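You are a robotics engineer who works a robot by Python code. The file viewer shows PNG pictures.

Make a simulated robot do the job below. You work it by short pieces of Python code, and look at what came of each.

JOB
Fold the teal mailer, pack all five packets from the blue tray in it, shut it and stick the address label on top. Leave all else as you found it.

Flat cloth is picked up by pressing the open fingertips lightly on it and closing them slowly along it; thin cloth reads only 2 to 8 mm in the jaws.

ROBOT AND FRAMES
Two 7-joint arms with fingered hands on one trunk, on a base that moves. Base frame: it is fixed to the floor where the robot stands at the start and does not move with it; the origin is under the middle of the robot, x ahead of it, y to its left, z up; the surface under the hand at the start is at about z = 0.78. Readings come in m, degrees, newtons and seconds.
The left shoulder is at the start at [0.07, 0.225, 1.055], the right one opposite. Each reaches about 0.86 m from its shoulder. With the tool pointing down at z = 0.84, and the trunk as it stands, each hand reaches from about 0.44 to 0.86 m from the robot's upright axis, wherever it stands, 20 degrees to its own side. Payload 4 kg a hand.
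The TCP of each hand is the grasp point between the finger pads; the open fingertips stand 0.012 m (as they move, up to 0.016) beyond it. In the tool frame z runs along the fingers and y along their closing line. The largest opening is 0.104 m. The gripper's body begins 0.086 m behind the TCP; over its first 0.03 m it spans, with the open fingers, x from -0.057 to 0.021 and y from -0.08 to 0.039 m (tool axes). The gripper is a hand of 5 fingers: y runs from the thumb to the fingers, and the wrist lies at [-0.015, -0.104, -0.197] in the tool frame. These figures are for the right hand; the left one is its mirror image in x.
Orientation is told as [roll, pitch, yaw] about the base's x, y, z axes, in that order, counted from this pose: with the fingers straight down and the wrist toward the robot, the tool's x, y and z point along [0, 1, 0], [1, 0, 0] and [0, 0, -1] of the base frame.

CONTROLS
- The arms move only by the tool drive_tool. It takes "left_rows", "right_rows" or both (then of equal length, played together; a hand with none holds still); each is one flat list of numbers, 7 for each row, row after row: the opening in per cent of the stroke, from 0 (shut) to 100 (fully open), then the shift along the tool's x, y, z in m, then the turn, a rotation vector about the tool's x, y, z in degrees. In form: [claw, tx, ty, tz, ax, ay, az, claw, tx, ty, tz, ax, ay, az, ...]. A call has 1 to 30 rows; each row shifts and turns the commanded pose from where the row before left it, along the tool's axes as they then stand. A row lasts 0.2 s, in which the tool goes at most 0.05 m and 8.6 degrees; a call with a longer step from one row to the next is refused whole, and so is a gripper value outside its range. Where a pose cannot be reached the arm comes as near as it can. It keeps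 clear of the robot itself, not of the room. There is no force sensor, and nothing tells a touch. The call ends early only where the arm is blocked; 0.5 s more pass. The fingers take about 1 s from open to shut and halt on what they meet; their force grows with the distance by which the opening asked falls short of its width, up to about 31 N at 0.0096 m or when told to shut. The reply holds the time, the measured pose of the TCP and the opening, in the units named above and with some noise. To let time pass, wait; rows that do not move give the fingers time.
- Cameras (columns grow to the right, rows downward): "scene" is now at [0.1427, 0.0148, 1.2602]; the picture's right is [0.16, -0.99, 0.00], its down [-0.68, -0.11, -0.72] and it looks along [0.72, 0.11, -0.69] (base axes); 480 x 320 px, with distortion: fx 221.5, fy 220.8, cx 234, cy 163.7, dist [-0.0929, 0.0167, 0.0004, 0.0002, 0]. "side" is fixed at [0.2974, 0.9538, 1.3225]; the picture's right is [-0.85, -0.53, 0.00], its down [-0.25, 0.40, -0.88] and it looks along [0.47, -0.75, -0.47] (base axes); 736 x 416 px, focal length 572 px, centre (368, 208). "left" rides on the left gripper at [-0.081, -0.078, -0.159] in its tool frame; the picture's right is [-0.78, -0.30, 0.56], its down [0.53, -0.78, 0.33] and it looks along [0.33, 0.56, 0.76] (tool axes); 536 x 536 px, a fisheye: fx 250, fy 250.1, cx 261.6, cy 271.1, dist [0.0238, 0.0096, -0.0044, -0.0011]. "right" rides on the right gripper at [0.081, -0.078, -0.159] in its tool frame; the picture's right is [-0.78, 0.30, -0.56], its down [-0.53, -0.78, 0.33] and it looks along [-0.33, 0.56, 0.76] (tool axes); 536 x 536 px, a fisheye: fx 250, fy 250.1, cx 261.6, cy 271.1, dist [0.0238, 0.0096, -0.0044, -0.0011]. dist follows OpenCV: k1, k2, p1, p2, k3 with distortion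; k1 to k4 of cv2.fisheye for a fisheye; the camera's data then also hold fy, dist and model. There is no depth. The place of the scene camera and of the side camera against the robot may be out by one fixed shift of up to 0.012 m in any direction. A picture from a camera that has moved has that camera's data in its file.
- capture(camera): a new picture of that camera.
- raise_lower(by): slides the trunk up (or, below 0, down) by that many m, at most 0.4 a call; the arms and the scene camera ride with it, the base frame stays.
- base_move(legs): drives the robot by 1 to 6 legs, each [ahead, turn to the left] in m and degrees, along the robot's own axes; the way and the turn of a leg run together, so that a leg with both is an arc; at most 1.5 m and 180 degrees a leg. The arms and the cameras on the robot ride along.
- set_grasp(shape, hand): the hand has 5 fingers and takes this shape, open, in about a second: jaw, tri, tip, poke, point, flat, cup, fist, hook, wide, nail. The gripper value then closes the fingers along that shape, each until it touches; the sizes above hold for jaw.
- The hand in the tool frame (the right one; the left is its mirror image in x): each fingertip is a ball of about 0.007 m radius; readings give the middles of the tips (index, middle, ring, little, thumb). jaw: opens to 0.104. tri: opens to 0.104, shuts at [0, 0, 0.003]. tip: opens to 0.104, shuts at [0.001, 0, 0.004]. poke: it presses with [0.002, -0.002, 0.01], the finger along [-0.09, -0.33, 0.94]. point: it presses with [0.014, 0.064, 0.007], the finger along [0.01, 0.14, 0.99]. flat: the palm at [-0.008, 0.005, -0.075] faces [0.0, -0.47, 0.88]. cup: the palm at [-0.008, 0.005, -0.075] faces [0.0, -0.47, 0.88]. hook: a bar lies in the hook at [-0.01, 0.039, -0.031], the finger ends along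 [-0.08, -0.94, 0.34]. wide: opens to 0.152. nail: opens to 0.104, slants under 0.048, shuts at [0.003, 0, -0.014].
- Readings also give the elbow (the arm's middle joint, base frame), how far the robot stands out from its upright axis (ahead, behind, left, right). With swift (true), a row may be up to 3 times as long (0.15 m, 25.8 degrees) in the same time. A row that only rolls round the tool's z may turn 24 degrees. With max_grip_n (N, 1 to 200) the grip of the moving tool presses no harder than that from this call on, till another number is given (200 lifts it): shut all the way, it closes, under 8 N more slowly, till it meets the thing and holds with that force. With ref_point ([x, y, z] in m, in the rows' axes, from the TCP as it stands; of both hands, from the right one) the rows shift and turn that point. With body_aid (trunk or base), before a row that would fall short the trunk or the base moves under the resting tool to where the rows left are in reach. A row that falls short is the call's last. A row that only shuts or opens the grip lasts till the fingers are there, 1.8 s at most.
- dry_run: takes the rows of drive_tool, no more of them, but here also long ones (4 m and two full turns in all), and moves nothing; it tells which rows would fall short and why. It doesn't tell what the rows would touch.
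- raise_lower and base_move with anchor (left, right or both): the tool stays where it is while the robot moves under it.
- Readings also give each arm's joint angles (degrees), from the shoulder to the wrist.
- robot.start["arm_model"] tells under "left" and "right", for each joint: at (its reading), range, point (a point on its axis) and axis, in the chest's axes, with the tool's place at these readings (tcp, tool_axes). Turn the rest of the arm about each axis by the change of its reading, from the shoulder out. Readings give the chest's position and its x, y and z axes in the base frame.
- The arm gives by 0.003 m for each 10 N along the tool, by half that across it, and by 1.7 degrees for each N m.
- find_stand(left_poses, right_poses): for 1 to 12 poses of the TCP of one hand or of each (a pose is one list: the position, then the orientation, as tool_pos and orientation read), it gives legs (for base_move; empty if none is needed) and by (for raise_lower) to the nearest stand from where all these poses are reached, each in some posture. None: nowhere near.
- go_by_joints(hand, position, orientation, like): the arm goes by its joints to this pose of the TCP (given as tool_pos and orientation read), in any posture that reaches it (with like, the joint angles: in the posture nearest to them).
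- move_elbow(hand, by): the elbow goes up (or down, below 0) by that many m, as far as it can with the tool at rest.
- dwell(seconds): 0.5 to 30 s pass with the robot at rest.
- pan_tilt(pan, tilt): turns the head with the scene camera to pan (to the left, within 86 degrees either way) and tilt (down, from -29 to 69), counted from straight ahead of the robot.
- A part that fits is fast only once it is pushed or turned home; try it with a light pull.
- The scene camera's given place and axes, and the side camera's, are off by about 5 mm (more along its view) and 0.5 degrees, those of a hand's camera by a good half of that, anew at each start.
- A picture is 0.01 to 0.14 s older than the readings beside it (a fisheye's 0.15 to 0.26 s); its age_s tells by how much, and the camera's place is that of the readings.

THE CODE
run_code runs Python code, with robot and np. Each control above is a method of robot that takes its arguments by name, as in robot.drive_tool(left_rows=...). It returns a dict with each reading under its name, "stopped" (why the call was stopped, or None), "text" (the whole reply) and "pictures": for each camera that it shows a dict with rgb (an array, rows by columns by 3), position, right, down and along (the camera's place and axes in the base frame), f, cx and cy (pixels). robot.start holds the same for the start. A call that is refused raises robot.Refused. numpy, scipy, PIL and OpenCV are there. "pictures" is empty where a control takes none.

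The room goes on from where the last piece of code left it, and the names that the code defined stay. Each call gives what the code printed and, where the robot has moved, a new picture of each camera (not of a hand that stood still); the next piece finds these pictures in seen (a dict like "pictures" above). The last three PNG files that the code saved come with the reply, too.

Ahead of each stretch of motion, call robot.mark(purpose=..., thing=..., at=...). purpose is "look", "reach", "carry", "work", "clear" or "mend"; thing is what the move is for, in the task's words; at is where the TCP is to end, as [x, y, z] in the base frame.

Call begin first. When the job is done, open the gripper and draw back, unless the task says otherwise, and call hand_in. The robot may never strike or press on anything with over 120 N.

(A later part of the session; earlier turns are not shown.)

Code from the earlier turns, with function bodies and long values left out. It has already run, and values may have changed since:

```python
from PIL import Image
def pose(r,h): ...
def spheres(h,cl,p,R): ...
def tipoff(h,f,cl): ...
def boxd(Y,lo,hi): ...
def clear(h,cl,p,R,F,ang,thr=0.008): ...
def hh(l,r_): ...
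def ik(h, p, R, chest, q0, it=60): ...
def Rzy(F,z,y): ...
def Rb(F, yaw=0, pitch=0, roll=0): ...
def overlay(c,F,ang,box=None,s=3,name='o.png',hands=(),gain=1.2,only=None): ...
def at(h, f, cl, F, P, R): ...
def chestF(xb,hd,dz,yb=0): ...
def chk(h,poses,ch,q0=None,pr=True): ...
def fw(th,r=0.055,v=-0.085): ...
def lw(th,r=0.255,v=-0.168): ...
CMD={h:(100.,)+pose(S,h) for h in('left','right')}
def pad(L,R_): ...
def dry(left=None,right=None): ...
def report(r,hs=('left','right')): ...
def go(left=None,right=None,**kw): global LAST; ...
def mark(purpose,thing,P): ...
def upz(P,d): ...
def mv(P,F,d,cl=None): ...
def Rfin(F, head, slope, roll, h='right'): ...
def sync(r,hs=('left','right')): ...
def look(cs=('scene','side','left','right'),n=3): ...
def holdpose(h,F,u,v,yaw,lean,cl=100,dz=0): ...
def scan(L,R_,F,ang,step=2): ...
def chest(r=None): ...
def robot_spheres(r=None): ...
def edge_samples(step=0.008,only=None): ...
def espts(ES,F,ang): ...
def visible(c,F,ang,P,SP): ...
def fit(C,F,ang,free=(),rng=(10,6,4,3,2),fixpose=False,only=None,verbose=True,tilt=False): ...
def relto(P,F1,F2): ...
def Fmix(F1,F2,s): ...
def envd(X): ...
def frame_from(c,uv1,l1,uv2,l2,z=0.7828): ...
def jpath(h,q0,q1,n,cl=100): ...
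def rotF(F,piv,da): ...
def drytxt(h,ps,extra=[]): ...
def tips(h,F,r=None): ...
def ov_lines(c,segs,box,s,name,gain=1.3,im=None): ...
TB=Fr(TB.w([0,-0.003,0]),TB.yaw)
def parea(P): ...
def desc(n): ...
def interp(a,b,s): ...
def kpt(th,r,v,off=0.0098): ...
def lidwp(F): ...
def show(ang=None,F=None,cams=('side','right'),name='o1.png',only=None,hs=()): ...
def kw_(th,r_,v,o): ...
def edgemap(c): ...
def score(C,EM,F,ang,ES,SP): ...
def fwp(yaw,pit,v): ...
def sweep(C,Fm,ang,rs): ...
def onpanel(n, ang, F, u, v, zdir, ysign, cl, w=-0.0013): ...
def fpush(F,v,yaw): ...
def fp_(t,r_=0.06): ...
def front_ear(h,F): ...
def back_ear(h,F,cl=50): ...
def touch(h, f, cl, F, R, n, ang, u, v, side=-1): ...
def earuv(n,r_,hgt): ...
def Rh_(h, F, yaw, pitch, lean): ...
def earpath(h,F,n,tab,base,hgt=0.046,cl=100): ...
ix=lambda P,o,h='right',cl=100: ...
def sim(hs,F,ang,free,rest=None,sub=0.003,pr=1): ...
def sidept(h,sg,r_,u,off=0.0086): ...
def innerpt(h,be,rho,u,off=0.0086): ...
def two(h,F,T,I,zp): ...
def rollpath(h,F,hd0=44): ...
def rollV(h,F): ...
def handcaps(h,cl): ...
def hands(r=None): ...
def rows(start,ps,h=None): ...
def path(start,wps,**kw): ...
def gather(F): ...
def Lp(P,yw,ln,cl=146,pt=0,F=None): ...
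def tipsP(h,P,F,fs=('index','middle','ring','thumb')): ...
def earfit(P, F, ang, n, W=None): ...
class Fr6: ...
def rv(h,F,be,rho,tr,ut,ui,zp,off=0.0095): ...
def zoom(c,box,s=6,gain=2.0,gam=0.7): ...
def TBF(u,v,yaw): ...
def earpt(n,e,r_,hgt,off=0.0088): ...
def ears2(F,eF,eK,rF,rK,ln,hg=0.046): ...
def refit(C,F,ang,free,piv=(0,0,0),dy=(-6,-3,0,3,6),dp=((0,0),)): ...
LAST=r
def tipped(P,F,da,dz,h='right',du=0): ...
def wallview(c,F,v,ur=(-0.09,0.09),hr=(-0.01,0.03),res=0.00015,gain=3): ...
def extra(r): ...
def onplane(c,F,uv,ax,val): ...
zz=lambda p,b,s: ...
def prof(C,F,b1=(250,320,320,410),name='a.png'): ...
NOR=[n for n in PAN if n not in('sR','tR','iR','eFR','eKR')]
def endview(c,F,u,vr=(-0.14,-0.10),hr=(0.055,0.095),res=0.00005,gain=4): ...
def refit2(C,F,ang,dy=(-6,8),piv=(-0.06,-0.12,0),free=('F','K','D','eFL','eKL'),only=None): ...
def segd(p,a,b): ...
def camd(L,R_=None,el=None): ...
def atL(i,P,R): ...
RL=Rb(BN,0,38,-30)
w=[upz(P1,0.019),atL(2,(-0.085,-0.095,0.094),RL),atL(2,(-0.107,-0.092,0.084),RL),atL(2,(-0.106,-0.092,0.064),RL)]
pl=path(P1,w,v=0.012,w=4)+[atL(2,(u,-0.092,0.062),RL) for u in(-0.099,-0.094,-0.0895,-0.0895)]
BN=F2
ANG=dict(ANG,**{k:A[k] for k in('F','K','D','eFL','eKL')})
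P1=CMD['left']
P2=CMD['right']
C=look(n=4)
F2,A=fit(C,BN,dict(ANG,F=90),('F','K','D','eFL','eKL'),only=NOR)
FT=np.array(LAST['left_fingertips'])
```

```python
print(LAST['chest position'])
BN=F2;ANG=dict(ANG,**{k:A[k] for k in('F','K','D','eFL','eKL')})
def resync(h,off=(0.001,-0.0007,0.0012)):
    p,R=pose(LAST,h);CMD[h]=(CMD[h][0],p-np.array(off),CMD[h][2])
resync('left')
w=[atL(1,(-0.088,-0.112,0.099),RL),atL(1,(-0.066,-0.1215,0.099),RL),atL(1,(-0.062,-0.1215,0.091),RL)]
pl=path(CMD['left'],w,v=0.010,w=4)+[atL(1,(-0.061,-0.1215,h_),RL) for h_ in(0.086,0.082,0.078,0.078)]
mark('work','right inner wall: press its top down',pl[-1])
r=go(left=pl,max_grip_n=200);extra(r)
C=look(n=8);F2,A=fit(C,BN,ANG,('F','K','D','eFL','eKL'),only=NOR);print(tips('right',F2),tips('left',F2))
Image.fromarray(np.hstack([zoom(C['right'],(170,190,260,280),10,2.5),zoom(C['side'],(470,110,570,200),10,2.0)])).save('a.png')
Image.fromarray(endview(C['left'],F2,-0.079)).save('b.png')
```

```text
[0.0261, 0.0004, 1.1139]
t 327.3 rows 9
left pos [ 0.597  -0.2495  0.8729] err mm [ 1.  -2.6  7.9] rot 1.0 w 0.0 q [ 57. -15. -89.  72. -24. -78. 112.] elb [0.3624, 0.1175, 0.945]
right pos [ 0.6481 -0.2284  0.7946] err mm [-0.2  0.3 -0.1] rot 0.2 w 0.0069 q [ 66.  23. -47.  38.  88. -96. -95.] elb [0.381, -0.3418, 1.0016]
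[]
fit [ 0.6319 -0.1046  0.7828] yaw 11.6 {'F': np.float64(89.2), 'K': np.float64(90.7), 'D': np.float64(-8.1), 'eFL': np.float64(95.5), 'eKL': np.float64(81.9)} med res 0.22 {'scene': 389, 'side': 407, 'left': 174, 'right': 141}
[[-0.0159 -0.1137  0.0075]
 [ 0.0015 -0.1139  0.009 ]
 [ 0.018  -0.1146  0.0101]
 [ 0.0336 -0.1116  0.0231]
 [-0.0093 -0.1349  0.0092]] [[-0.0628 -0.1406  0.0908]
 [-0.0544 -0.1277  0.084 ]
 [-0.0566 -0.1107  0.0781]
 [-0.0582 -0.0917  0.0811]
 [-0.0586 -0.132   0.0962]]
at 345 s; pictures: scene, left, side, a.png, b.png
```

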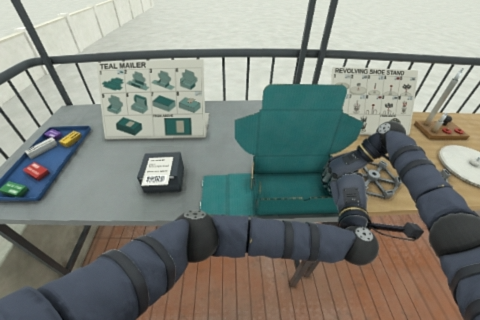

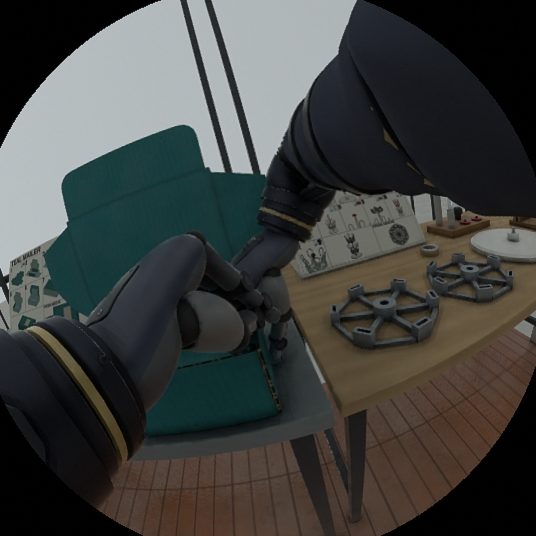

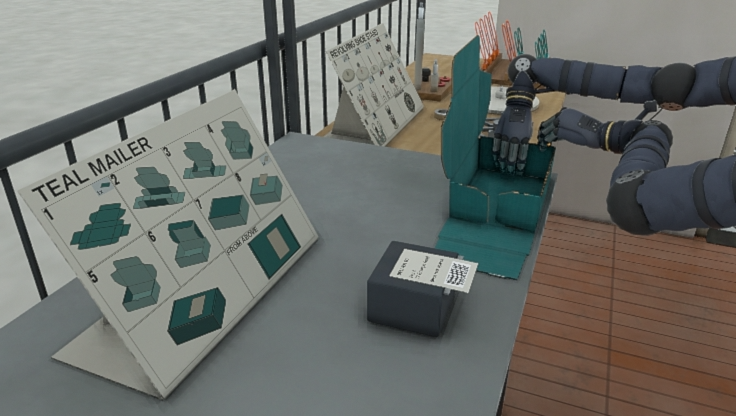

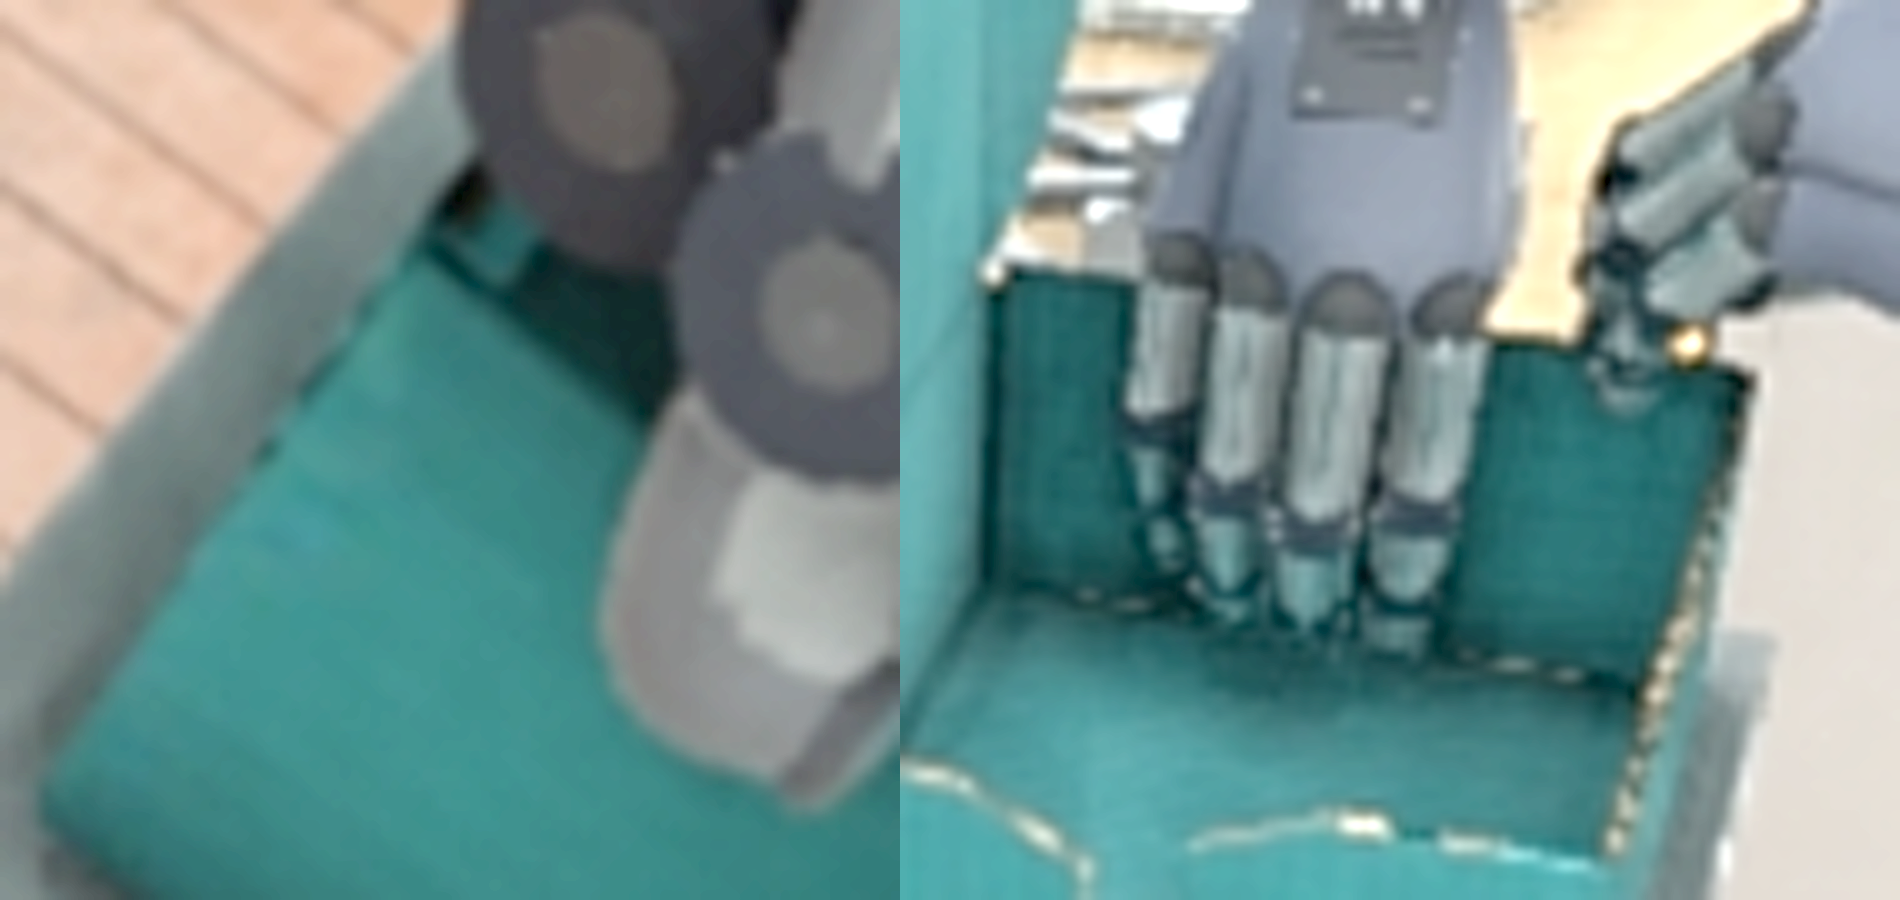

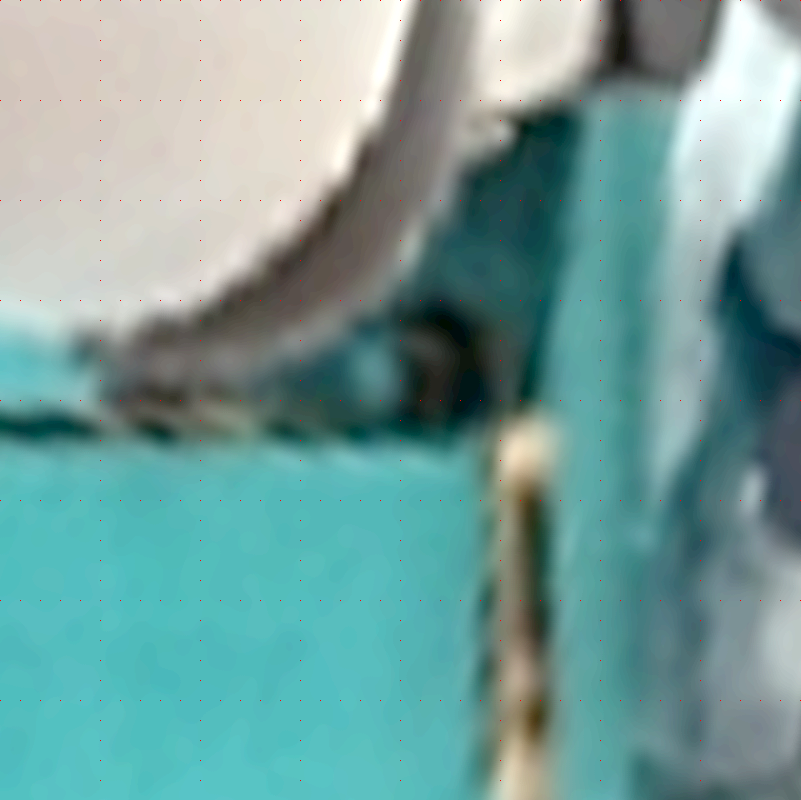

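```python
BN=F2;ANG=dict(ANG,**{k:A[k] for k in('F','K','D','eFL','eKL')})
P1=CMD['left'];P2=CMD['right']
r=go(left=[upz(P1,0.006),upz(P1,0.012),mv(P1,BN,[-0.002,0.003,0.015])],right=[upz(P2,0.0005)]*3,max_grip_n=4)
C=look(('side','left','right'),n=3);F2,A=fit(C,BN,ANG,('F','K','D','eFL','eKL'),only=NOR);print(tips('right',F2),tips('left',F2))
Image.fromarray(endview(C['left'],F2,-0.079)).save('b.png')
```

```text
t 348.0 rows 3
left pos [ 0.5965 -0.2454  0.8801] err mm [ 3.1 -1.   0.1] rot 0.2 w 0.0 q [ 58. -14. -88.  75. -23. -80. 110.] elb [0.3623, 0.1255, 0.9467]
right pos [ 0.6496 -0.2293  0.7974] err mm [ 1.3 -0.6  2.2] rot 0.1 w 0.0063 q [ 66.  24. -47.  39.  88. -96. -95.] elb [0.3842, -0.3437, 1.0003]
fit [ 0.6295 -0.1035  0.7828] yaw 12.6 {'F': np.float64(90.6), 'K': np.float64(91.5), 'D': np.float64(-11.4), 'eFL': np.float64(95.9), 'eKL': np.float64(85.4)} med res 0.29 {'side': 346, 'left': 108, 'right': 132}
[[-0.0144 -0.1162  0.0102]
 [ 0.0026 -0.1176  0.0112]
 [ 0.0193 -0.1183  0.0136]
 [ 0.0352 -0.115   0.0258]
 [-0.0073 -0.1381  0.0118]] [[-0.0613 -0.1374  0.0988]
 [-0.0549 -0.1223  0.0916]
 [-0.0539 -0.1065  0.0874]
 [-0.0546 -0.0874  0.0918]
 [-0.0592 -0.1294  0.1024]]
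at 353 s; pictures: scene, right, left, side, b.png
```

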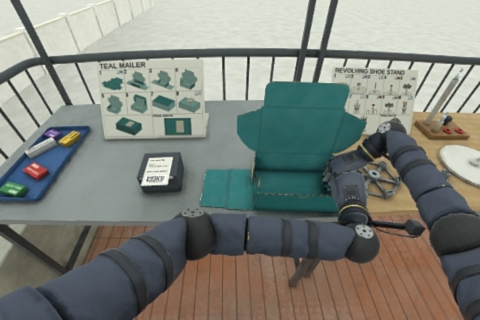

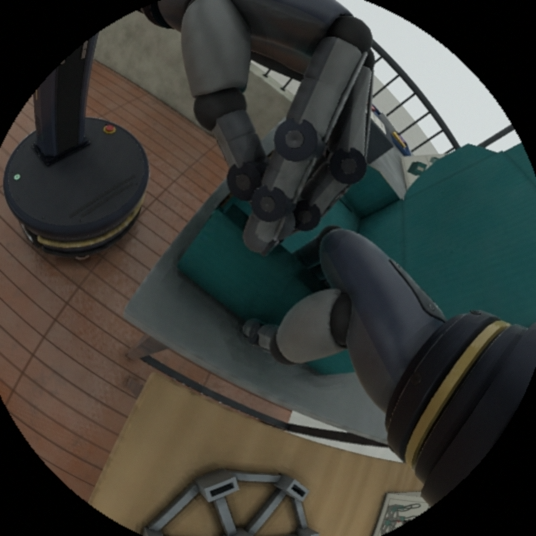

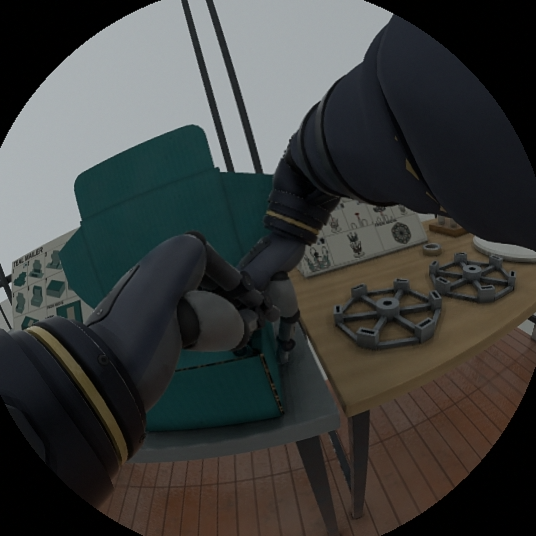

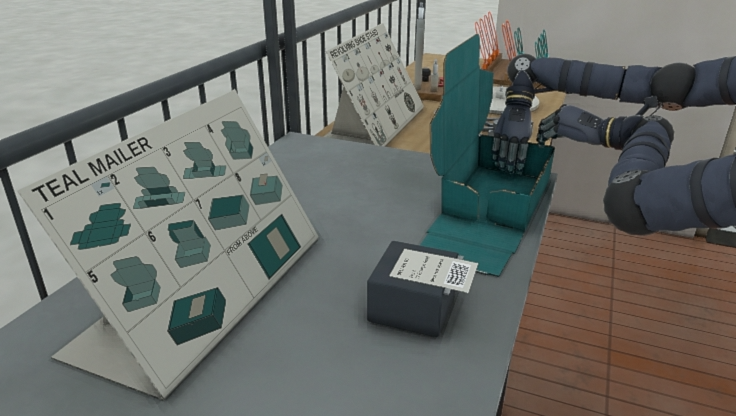

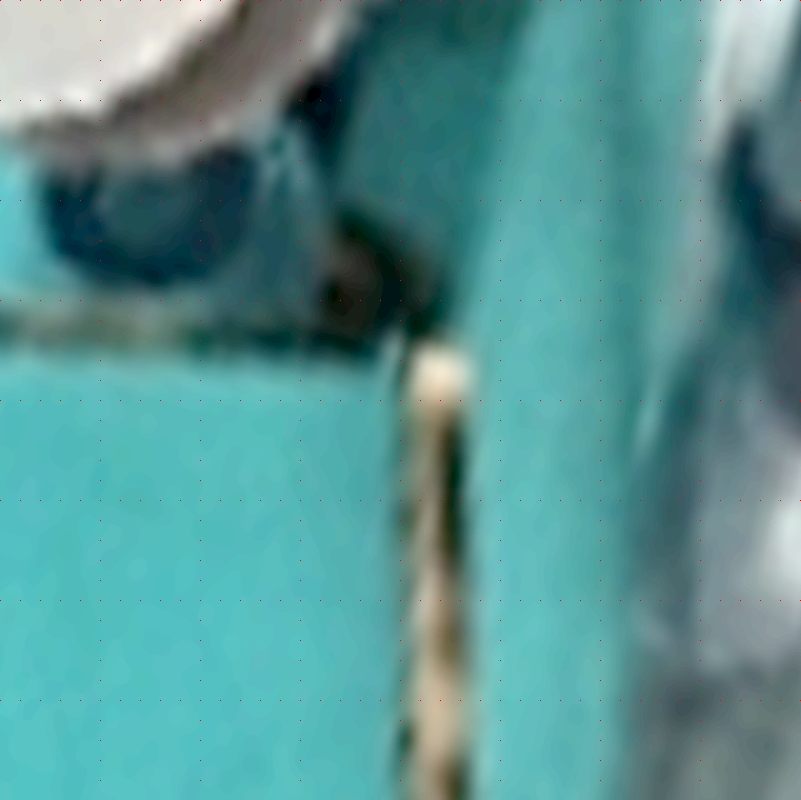

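```python
C=look(n=3)
F2,A=refit2(C,BN,ANG,dy=(-10,0),piv=(-0.014,-0.124,0),only=NOR);print(tips('right',F2),tips('left',F2),TB.l(F2.o))
Image.fromarray(endview(C['left'],F2,-0.079)).save('b.png');show(A,F2,('left','side'),'a.png',only=NOR)
print(robot.capture(camera='side')['time'])
```

```text
[(533, -4.75, 0.004), (526, -4.0, 0.004), (519, -4.75, 0.0)]
fit [ 0.6456 -0.1031  0.7828] yaw 6.7 {'F': np.float64(88.4), 'K': np.float64(89.3), 'D': np.float64(-4.8), 'eFL': np.float64(93.0), 'eKL': np.float64(81.3)} med res 0.19 {'scene': 377, 'side': 456, 'left': 171, 'right': 143}
[[-0.0185 -0.1156  0.0102]
 [-0.0015 -0.1153  0.0112]
 [ 0.0152 -0.1143  0.0136]
 [ 0.0307 -0.1094  0.0258]
 [-0.0092 -0.1367  0.0118]] [[-0.063  -0.1415  0.0988]
 [-0.0582 -0.1258  0.0916]
 [-0.0588 -0.1099  0.0874]
 [-0.0614 -0.0911  0.0918]
 [-0.0617 -0.1333  0.1024]] [0.1025 0.175  0.0028]
Traceback (most recent call last):
  File "code129", line 4, in <module>
    print(robot.capture(camera='side')['time'])
          ~~~~~~~~~~~~~~~~~~~~~~~~~~~~^^^^^^^^
KeyError: 'time'
at 363 s; pictures: b.png, a.png
```

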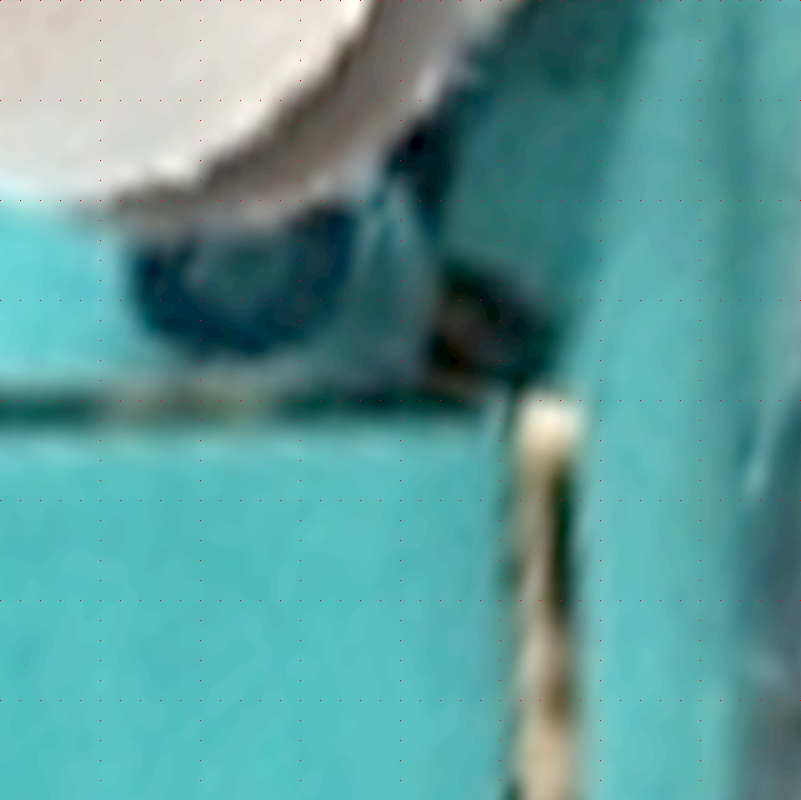

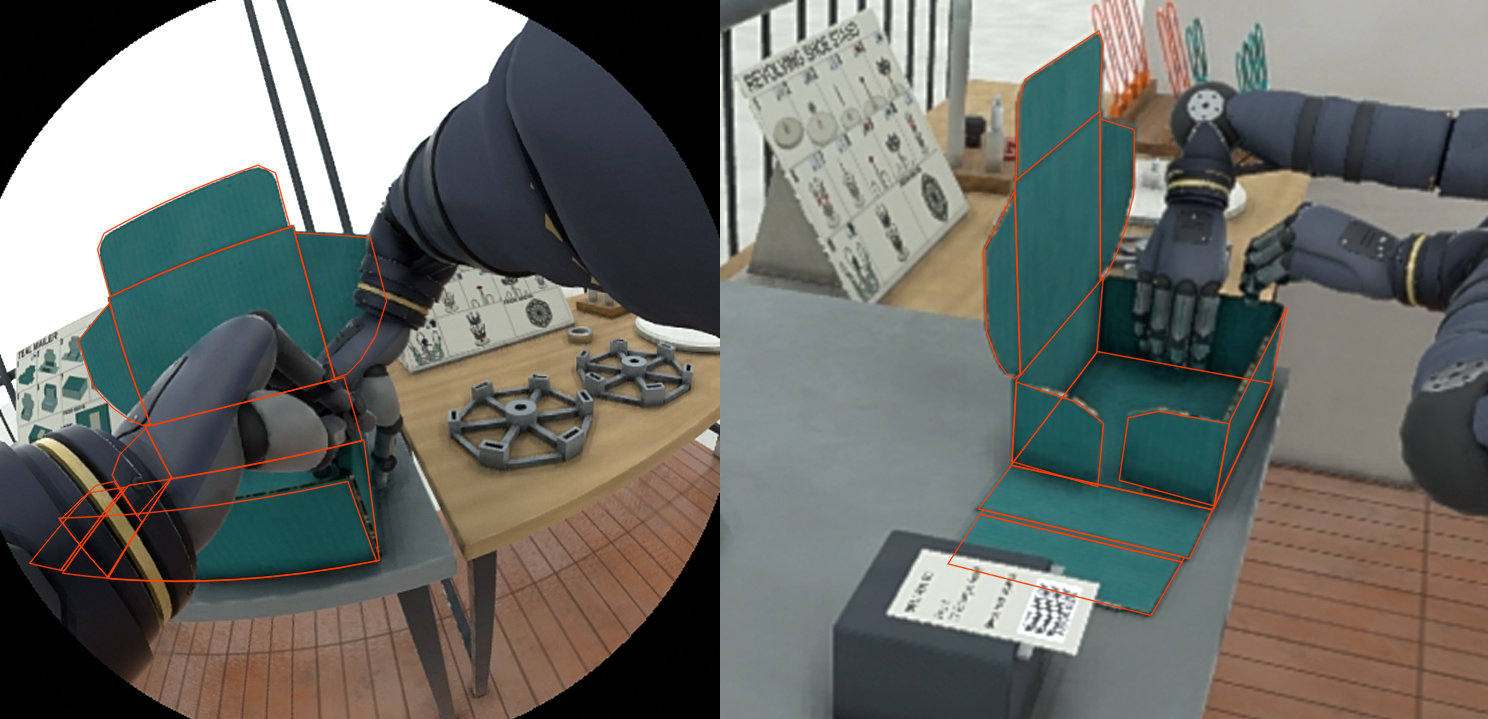

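```python
BN=F2;ANG=dict(ANG,**{k:A[k] for k in('F','K','D','eFL','eKL')})
Cprev=C
P1=mv(CMD['left'],BN,[-0.001,0.0045,0])
pl=[upz(P1,0.001)]+[upz(P1,-d) for d in(0.003,0.007,0.011,0.015,0.019,0.021,0.021)]
mark('work','right inner wall: press its top down',pl[-1])
r=go(left=pl,max_grip_n=200);extra(r)
C=look(('side','left','right'),n=3);F2,A=fit(C,BN,ANG,('F','K','D','eFL','eKL'),only=NOR);print(tips('right',F2),tips('left',F2))
Image.fromarray(np.hstack([endview(Cprev['left'],BN,-0.079),endview(C['left'],F2,-0.079)])).save('b.png')
Image.fromarray(np.hstack([zoom(Cprev['side'],(470,110,570,200),8,2.0),zoom(C['side'],(470,110,570,200),8,2.0)])).save('a.png')
```

```text
t 365.6 rows 8
left pos [ 0.5929 -0.2412  0.8742] err mm [ 1.  -1.2 15.2] rot 1.4 w 0.0 q [ 57. -14. -89.  75. -24. -80. 112.] elb [0.359, 0.1284, 0.9446]
right pos [ 0.6463 -0.2287  0.7962] err mm [-2. -0.  1.] rot 0.2 w 0.0076 q [ 66.  24. -47.  38.  88. -96. -95.] elb [0.3857, -0.3411, 1.0002]
[]
fit [ 0.6455 -0.1047  0.7828] yaw 7.1 {'F': np.float64(90.4), 'K': np.float64(89.7), 'D': np.float64(-4.6), 'eFL': np.float64(99.2), 'eKL': np.float64(83.2)} med res 0.18 {'side': 449, 'left': 168, 'right': 121}
[[-0.0222 -0.1129  0.009 ]
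 [-0.0052 -0.1127  0.01  ]
 [ 0.0126 -0.1099  0.0133]
 [ 0.027  -0.107   0.0247]
 [-0.0119 -0.1348  0.0104]] [[-0.067  -0.1368  0.0917]
 [-0.0616 -0.1201  0.0865]
 [-0.0649 -0.1042  0.08  ]
 [-0.0675 -0.0856  0.0831]
 [-0.0641 -0.1257  0.0968]]
at 371 s; pictures: scene, left, side, b.png, a.png
```

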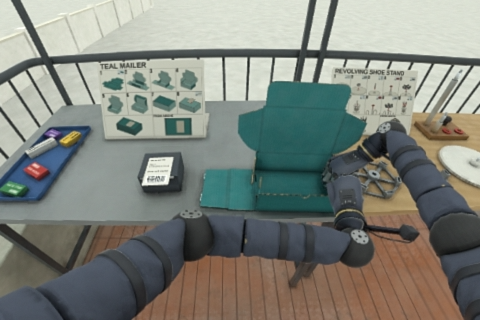

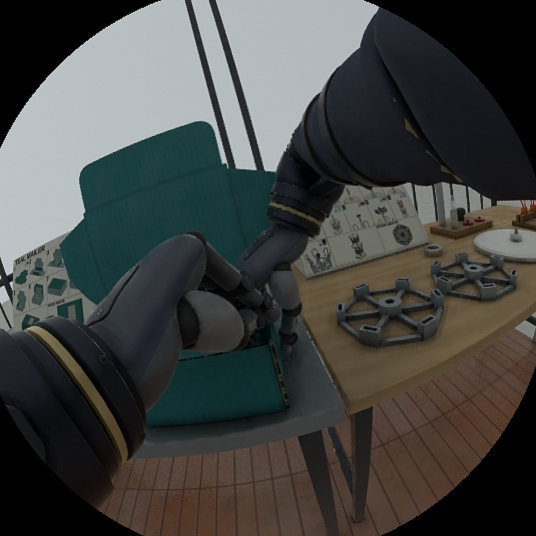

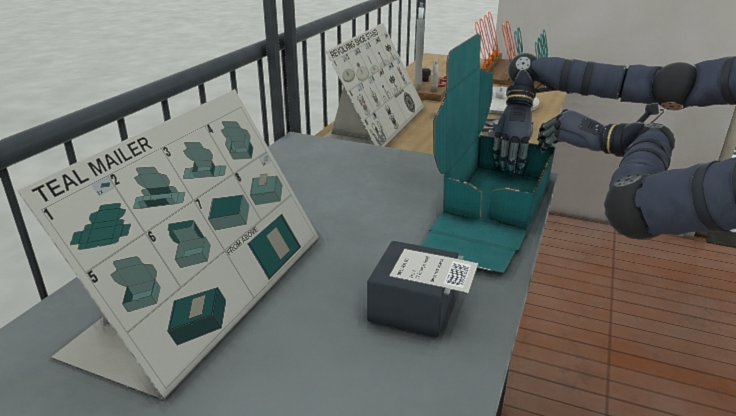

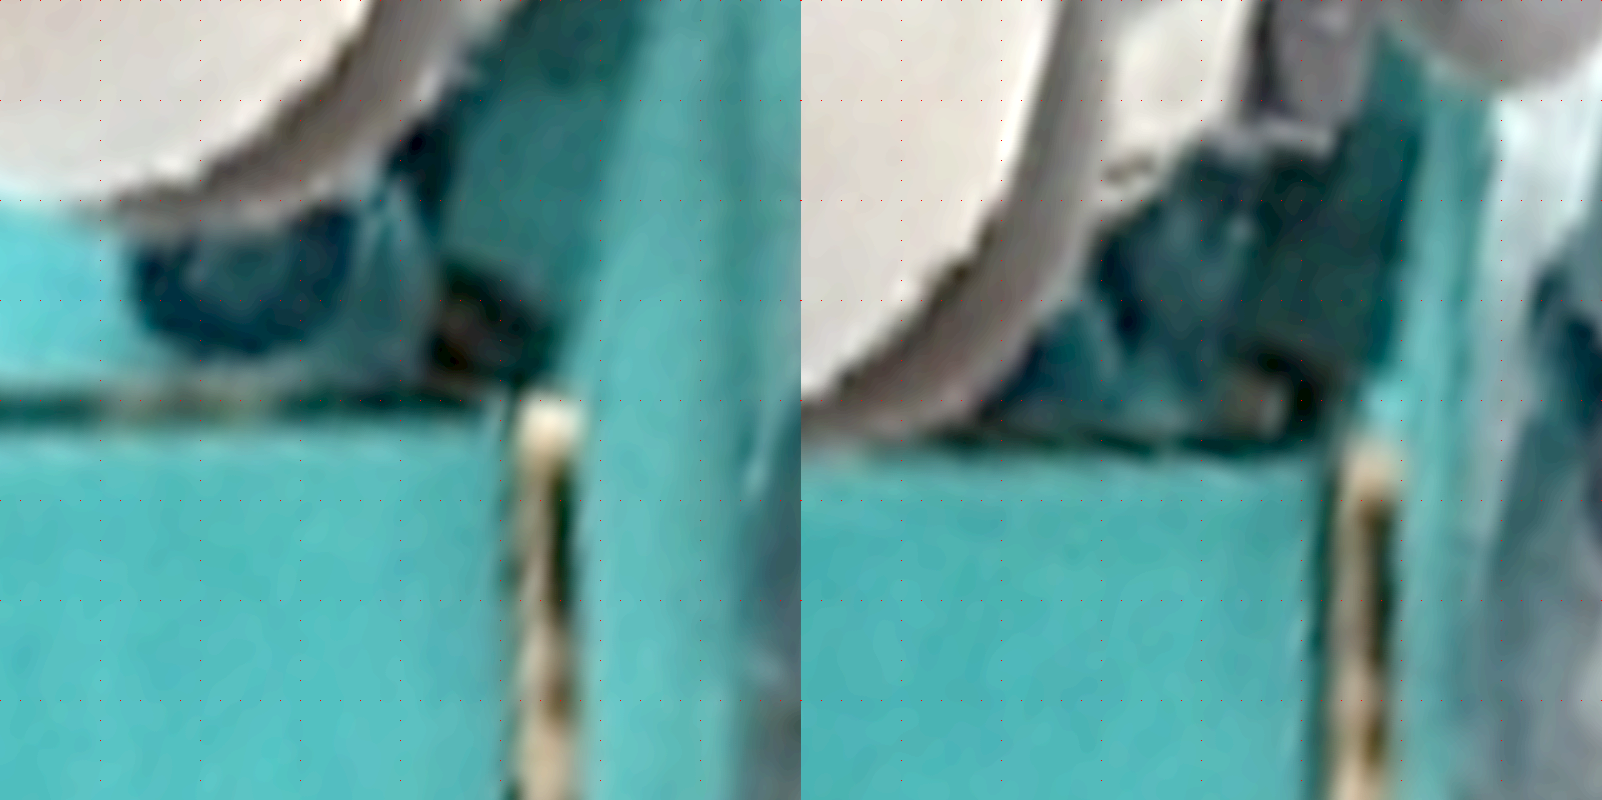

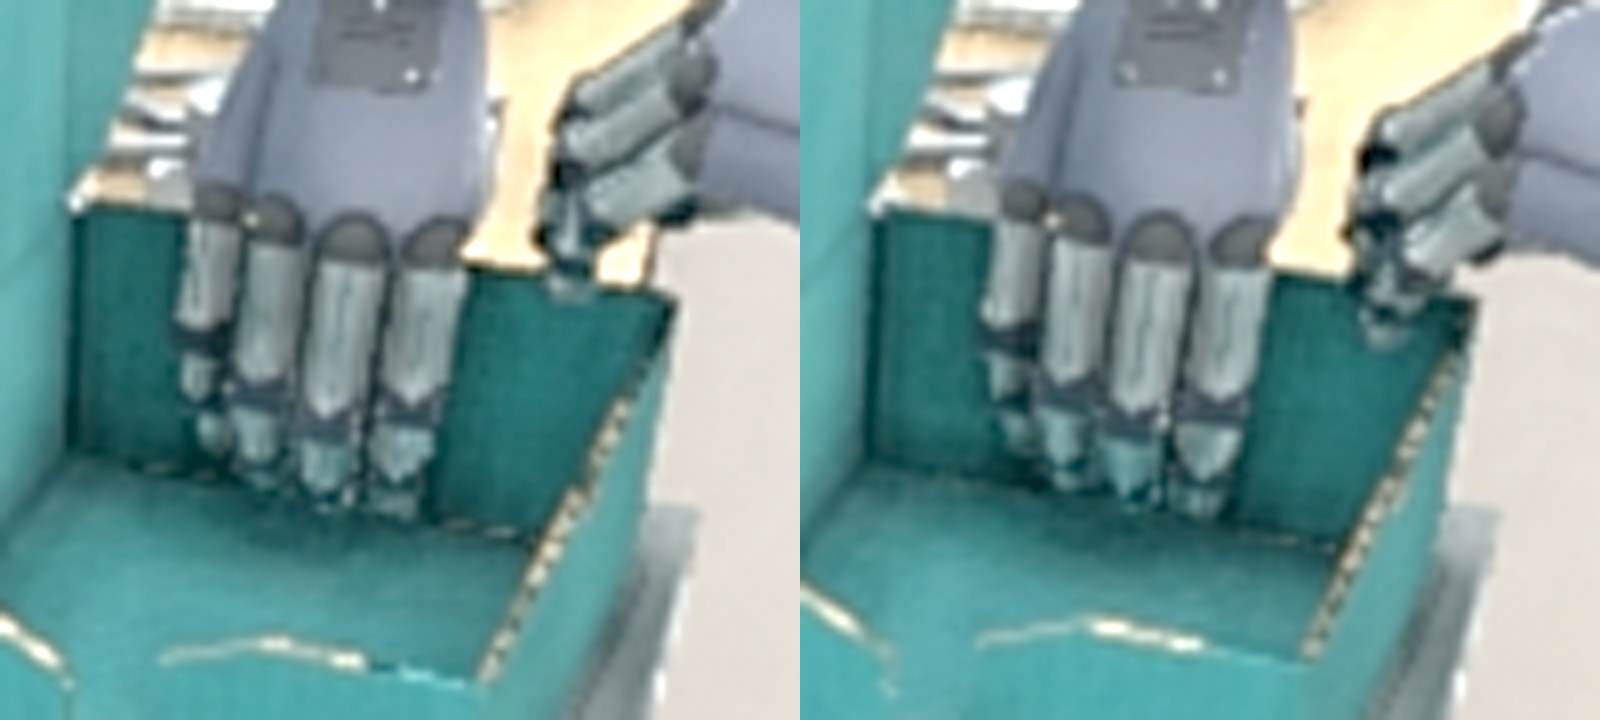

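```python
BN=F2;ANG=dict(ANG,**{k:A[k] for k in('F','K','D','eFL','eKL')});ANG.update(sR=90,tR=90,iR=90)
Cprev=C
P1=CMD['left'];P2=CMD['right']
mark('clear','right inner wall',upz(P1,0.032))
r=go(left=[P1,P1,P1]+[upz(P1,d) for d in(0.008,0.016,0.024,0.032)],right=[(14,)+P2[1:],(28,)+P2[1:],(34,)+upz(P2,0.002)[1:]]+[(34,)+upz(P2,0.004)[1:]]*4,max_grip_n=200)
C=look(n=3);F2,A=fit(C,BN,ANG,('F','K','D','eFL','eKL'),only=NOR);print(tips('right',F2),tips('left',F2))
Image.fromarray(np.hstack([endview(Cprev['left'],BN,-0.079),endview(C['left'],F2,-0.079)])).save('b.png')
Image.fromarray(np.hstack([zoom(Cprev['side'],(470,110,570,200),8,2.0),zoom(C['side'],(470,110,570,200),8,2.0)])).save('a.png')
```

```text
t 374.8 rows 7
left pos [ 0.5943 -0.2406  0.89  ] err mm [ 2.4 -0.6 -1. ] rot 0.1 w 0.0 q [ 58. -14. -87.  77. -22. -81. 109.] elb [0.3649, 0.1282, 0.948]
right pos [ 0.6493 -0.2298  0.8014] err mm [ 1.  -1.1  2.2] rot 0.2 w 0.0366 q [ 66.  24. -47.  39.  88. -97. -94.] elb [0.3866, -0.3425, 0.9993]
fit [ 0.6423 -0.1044  0.7828] yaw 7.9 {'F': np.float64(91.6), 'K': np.float64(88.2), 'D': np.float64(-3.1), 'eFL': np.float64(95.6), 'eKL': np.float64(82.4)} med res 0.20 {'scene': 360, 'side': 463, 'left': 178, 'right': 146}
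[[-0.0187 -0.1005  0.0147]
 [-0.0024 -0.0999  0.0135]
 [ 0.0144 -0.0965  0.018 ]
 [ 0.0293 -0.0943  0.0302]
 [-0.0077 -0.1514  0.0158]] [[-0.0647 -0.1361  0.1085]
 [-0.0593 -0.1189  0.1013]
 [-0.0589 -0.1032  0.097 ]
 [-0.0615 -0.084   0.1012]
 [-0.0611 -0.1252  0.1126]]
at 375 s; pictures: scene, right, left, side, b.png, a.png
```

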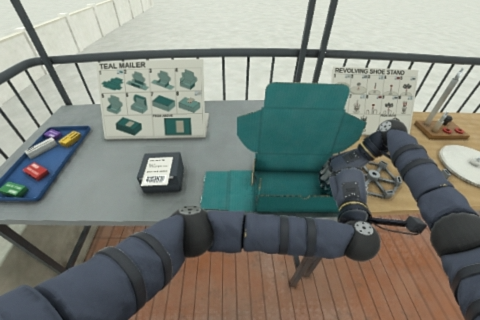

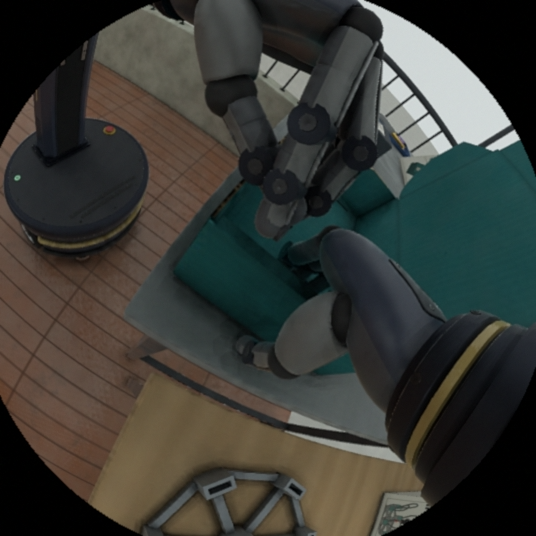

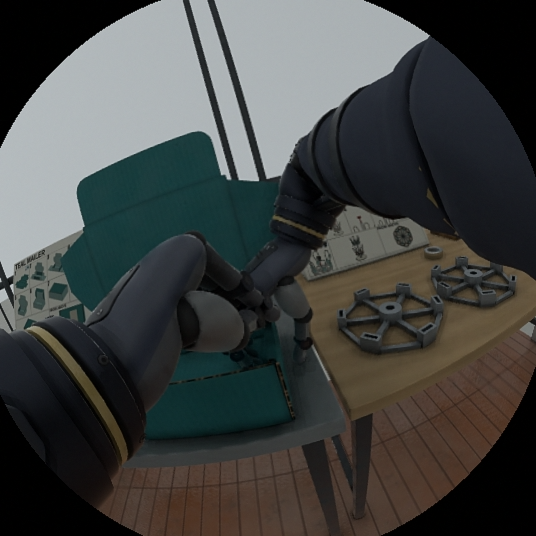

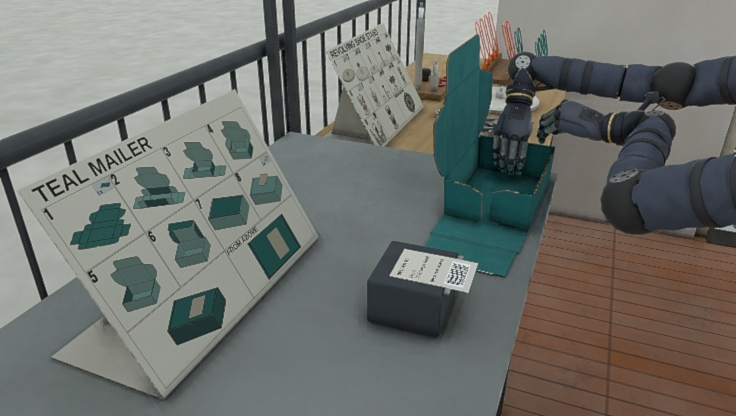

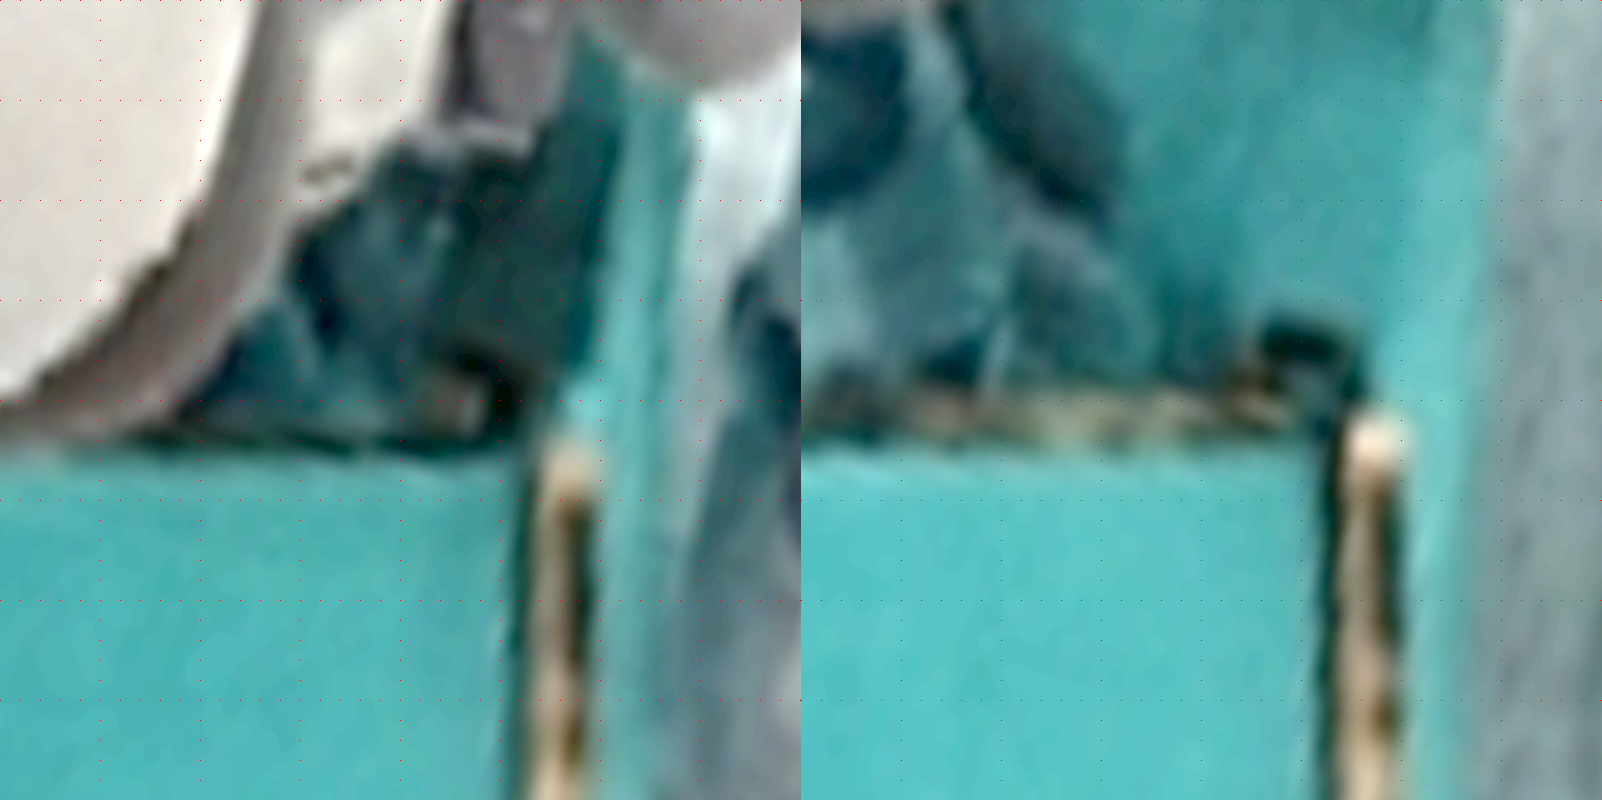

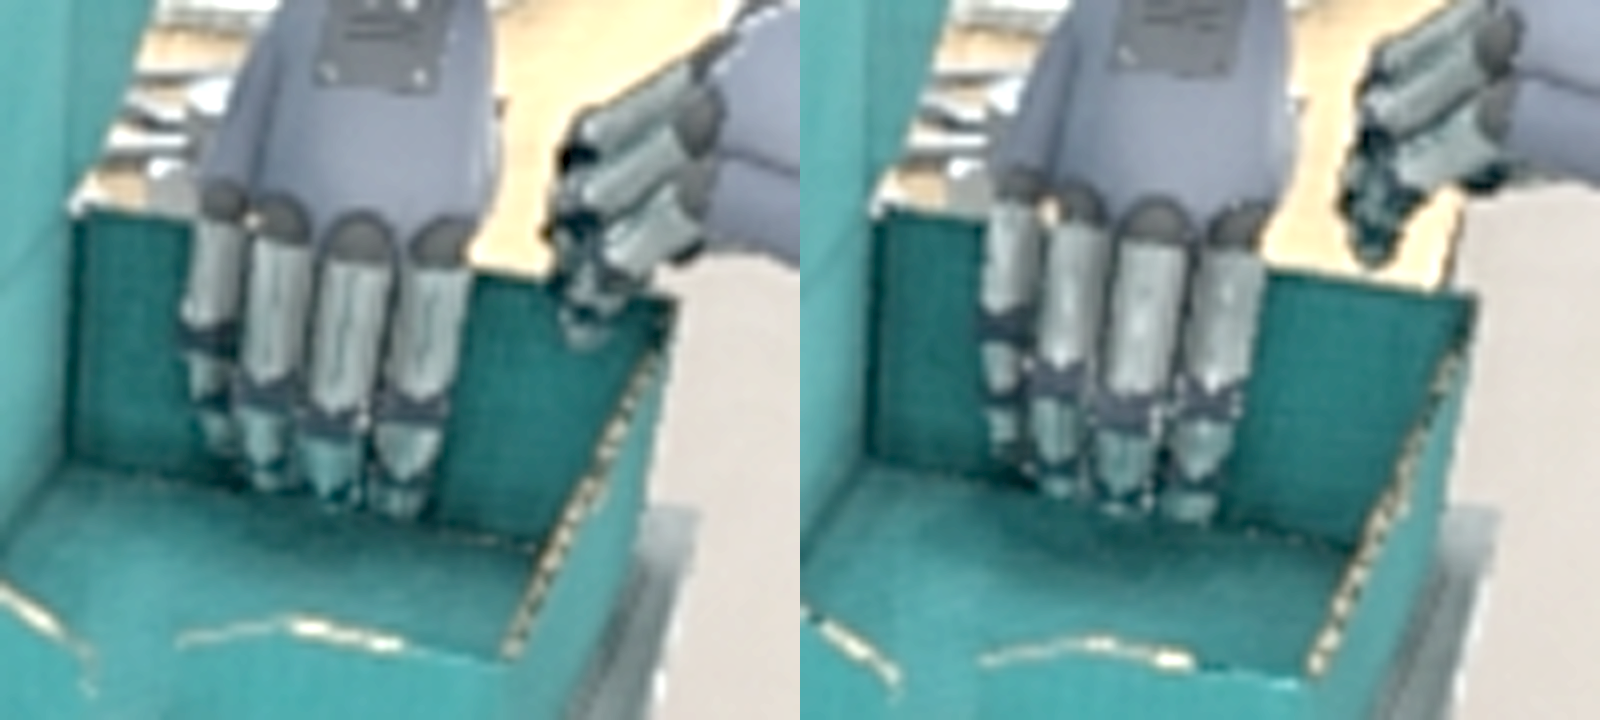

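```python
BN=F2;ANG=dict(ANG,**{k:A[k] for k in('F','K','D','eFL','eKL')});ANG.update(eFR=90,eKR=90,sL=0,tL=0,iL=0)
resync('left');resync('right')
BT=rotF(BN,np.array([-0.014,-0.124,0]),11.2);print(BT.o,BT.yaw,TB.l(BT.w([[0,0,0],[-0.064,0.255,0]])))
Rh0=Rh_('left',BN,0,6,10)
def Lh(F,u,h_,cl=36,v=0.058): return at('left','index',cl,F,(u,v,h_),Rh_('left',F,0,4,10))
w=[(20,BN.w([-0.085,-0.05,0.118]),interp(CMD['left'],Lh(BN,0,0),0.4)[2]),Lh(BN,-0.060,0.105),Lh(BN,-0.060,0.06),Lh(BN,-0.064,0.026)]
pl=path(CMD['left'],w,v=0.026,w=6.5)
n0=len(pl)
pl+=[Lh(BN,-0.073,0.024)]+[Lh(Fmix(BN,BT,s),-0.0755,0.024) for s in(0.15,0.38,0.62,0.84,0.96,1)]
H=holdpose('right',BT,0.004,-0.040,8,14)
print(clear('right',*H,BT,ANG,0.012))
P2=CMD['right']
wr=[(40,)+upz(P2,0.05)[1:],(45,)+upz(P2,0.092)[1:],(80,)+upz(interp(P2,H,0.6),0.105)[1:],upz(H,0.095)]
pr=[P2]*3+path(P2,wr,v=0.02,w=6.5)
print(len(pl),len(pr),n0);scan(pl,pr,BN,ANG,2);print(drytxt('left',pl),drytxt('right',pr))
```

```text
[ 0.6181 -0.1074  0.7828] 19.077244355271446 [[ 0.0747  0.1759  0.0028]
 [-0.0259  0.4188  0.0028]]
['base:indexT -0', 'K:ringT 9', 'table:indexT 3']
18 21 11
0 [] ['base:middleT 6', 'tR:palm 8', 'iR:palm 8'] middleT-palm 20
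2 [] ['base:middleT 6', 'tR:palm 8', 'iR:palm 8'] indexT-palm 42
4 [] [] indexT-palm 80
6 [] [] indexP-indexP 125
8 [] [] indexP-indexP 130
10 ['F:palm 4', 'eFL:littleP -6'] [] palm-indexP 124
12 ['F:littleP -10', 'eFL:littleP -3'] [] palm-indexP 118
14 ['F:indexP -4'] [] cam-cam 79
16 ['F:indexP 7'] [] cam-cam 56
18 [] [] cam-cam 56
20 [] [] cuff-cam 63
20 [] [] cuff-cam 63
every row is in reach every row is in reach
at 375 s; pictures: scene, side
```

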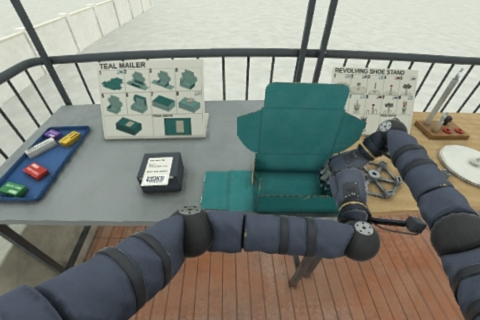

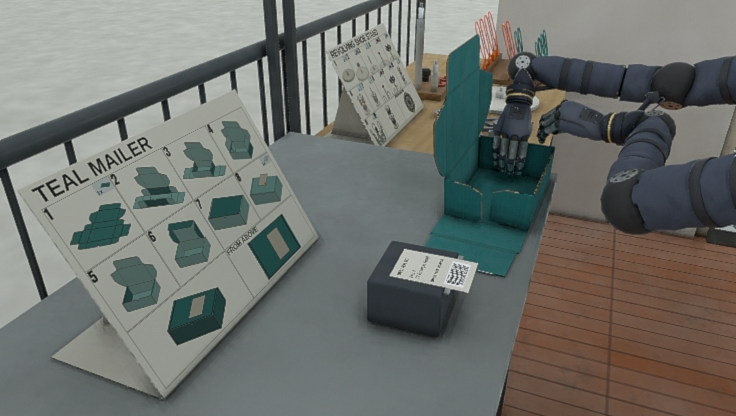

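```python
def Lh(F,u,h_,cl=30,v=0.046): return at('left','index',cl,F,(u,v,h_),Rh_('left',F,0,-8,3))
print(clear('left',*Lh(BN,-0.0752,0.028),BN,ANG,0.012))
w=[(20,BN.w([-0.085,-0.05,0.118]),interp(CMD['left'],Lh(BN,0,0),0.4)[2]),Lh(BN,-0.061,0.105),Lh(BN,-0.061,0.06),Lh(BN,-0.064,0.030)]
pl=path(CMD['left'],w,v=0.026,w=6.5);n0=len(pl)
pl+=[Lh(BN,-0.073,0.028)]+[Lh(Fmix(BN,BT,s),-0.0755,0.028) for s in(0.15,0.38,0.62,0.84,0.96,1)]
wr=[(40,)+upz(P2,0.05)[1:],(45,)+upz(P2,0.092)[1:],(70,)+upz(interp(P2,H,0.45),0.10)[1:]]
pr=[P2]*4+path(P2,wr,v=0.016,w=5)
print(len(pl),len(pr),n0);scan(pl[:n0+1],pr[:n0+1],BN,ANG,1);print(hh(pl[-1],pr[-1]),drytxt('left',pl),drytxt('right',pr))
```

```text
['F:middleT -1']
18 17 11
0 [] ['base:middleT 6', 'tR:palm 8', 'iR:palm 8'] middleT-palm 20
1 [] ['base:middleT 6', 'tR:palm 8', 'iR:palm 8'] indexT-palm 30
2 [] ['base:middleT 6', 'tR:palm 8', 'iR:palm 8'] indexT-palm 40
3 [] ['base:middleT 6', 'tR:palm 8', 'iR:palm 8'] indexT-palm 55
4 [] [] indexT-palm 73
5 [] [] indexP-palm 93
6 [] [] indexP-palm 109
7 [] [] palm-palm 114
8 [] [] palm-indexP 111
9 [] [] palm-indexP 108
10 [] [] cam-palm 105
11 ['F:middleT 1'] [] palm-indexP 110
11 ['F:middleT 1'] [] palm-indexP 110
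cam-cam 41 every row is in reach every row is in reach
at 375 s; pictures: scene, side
```

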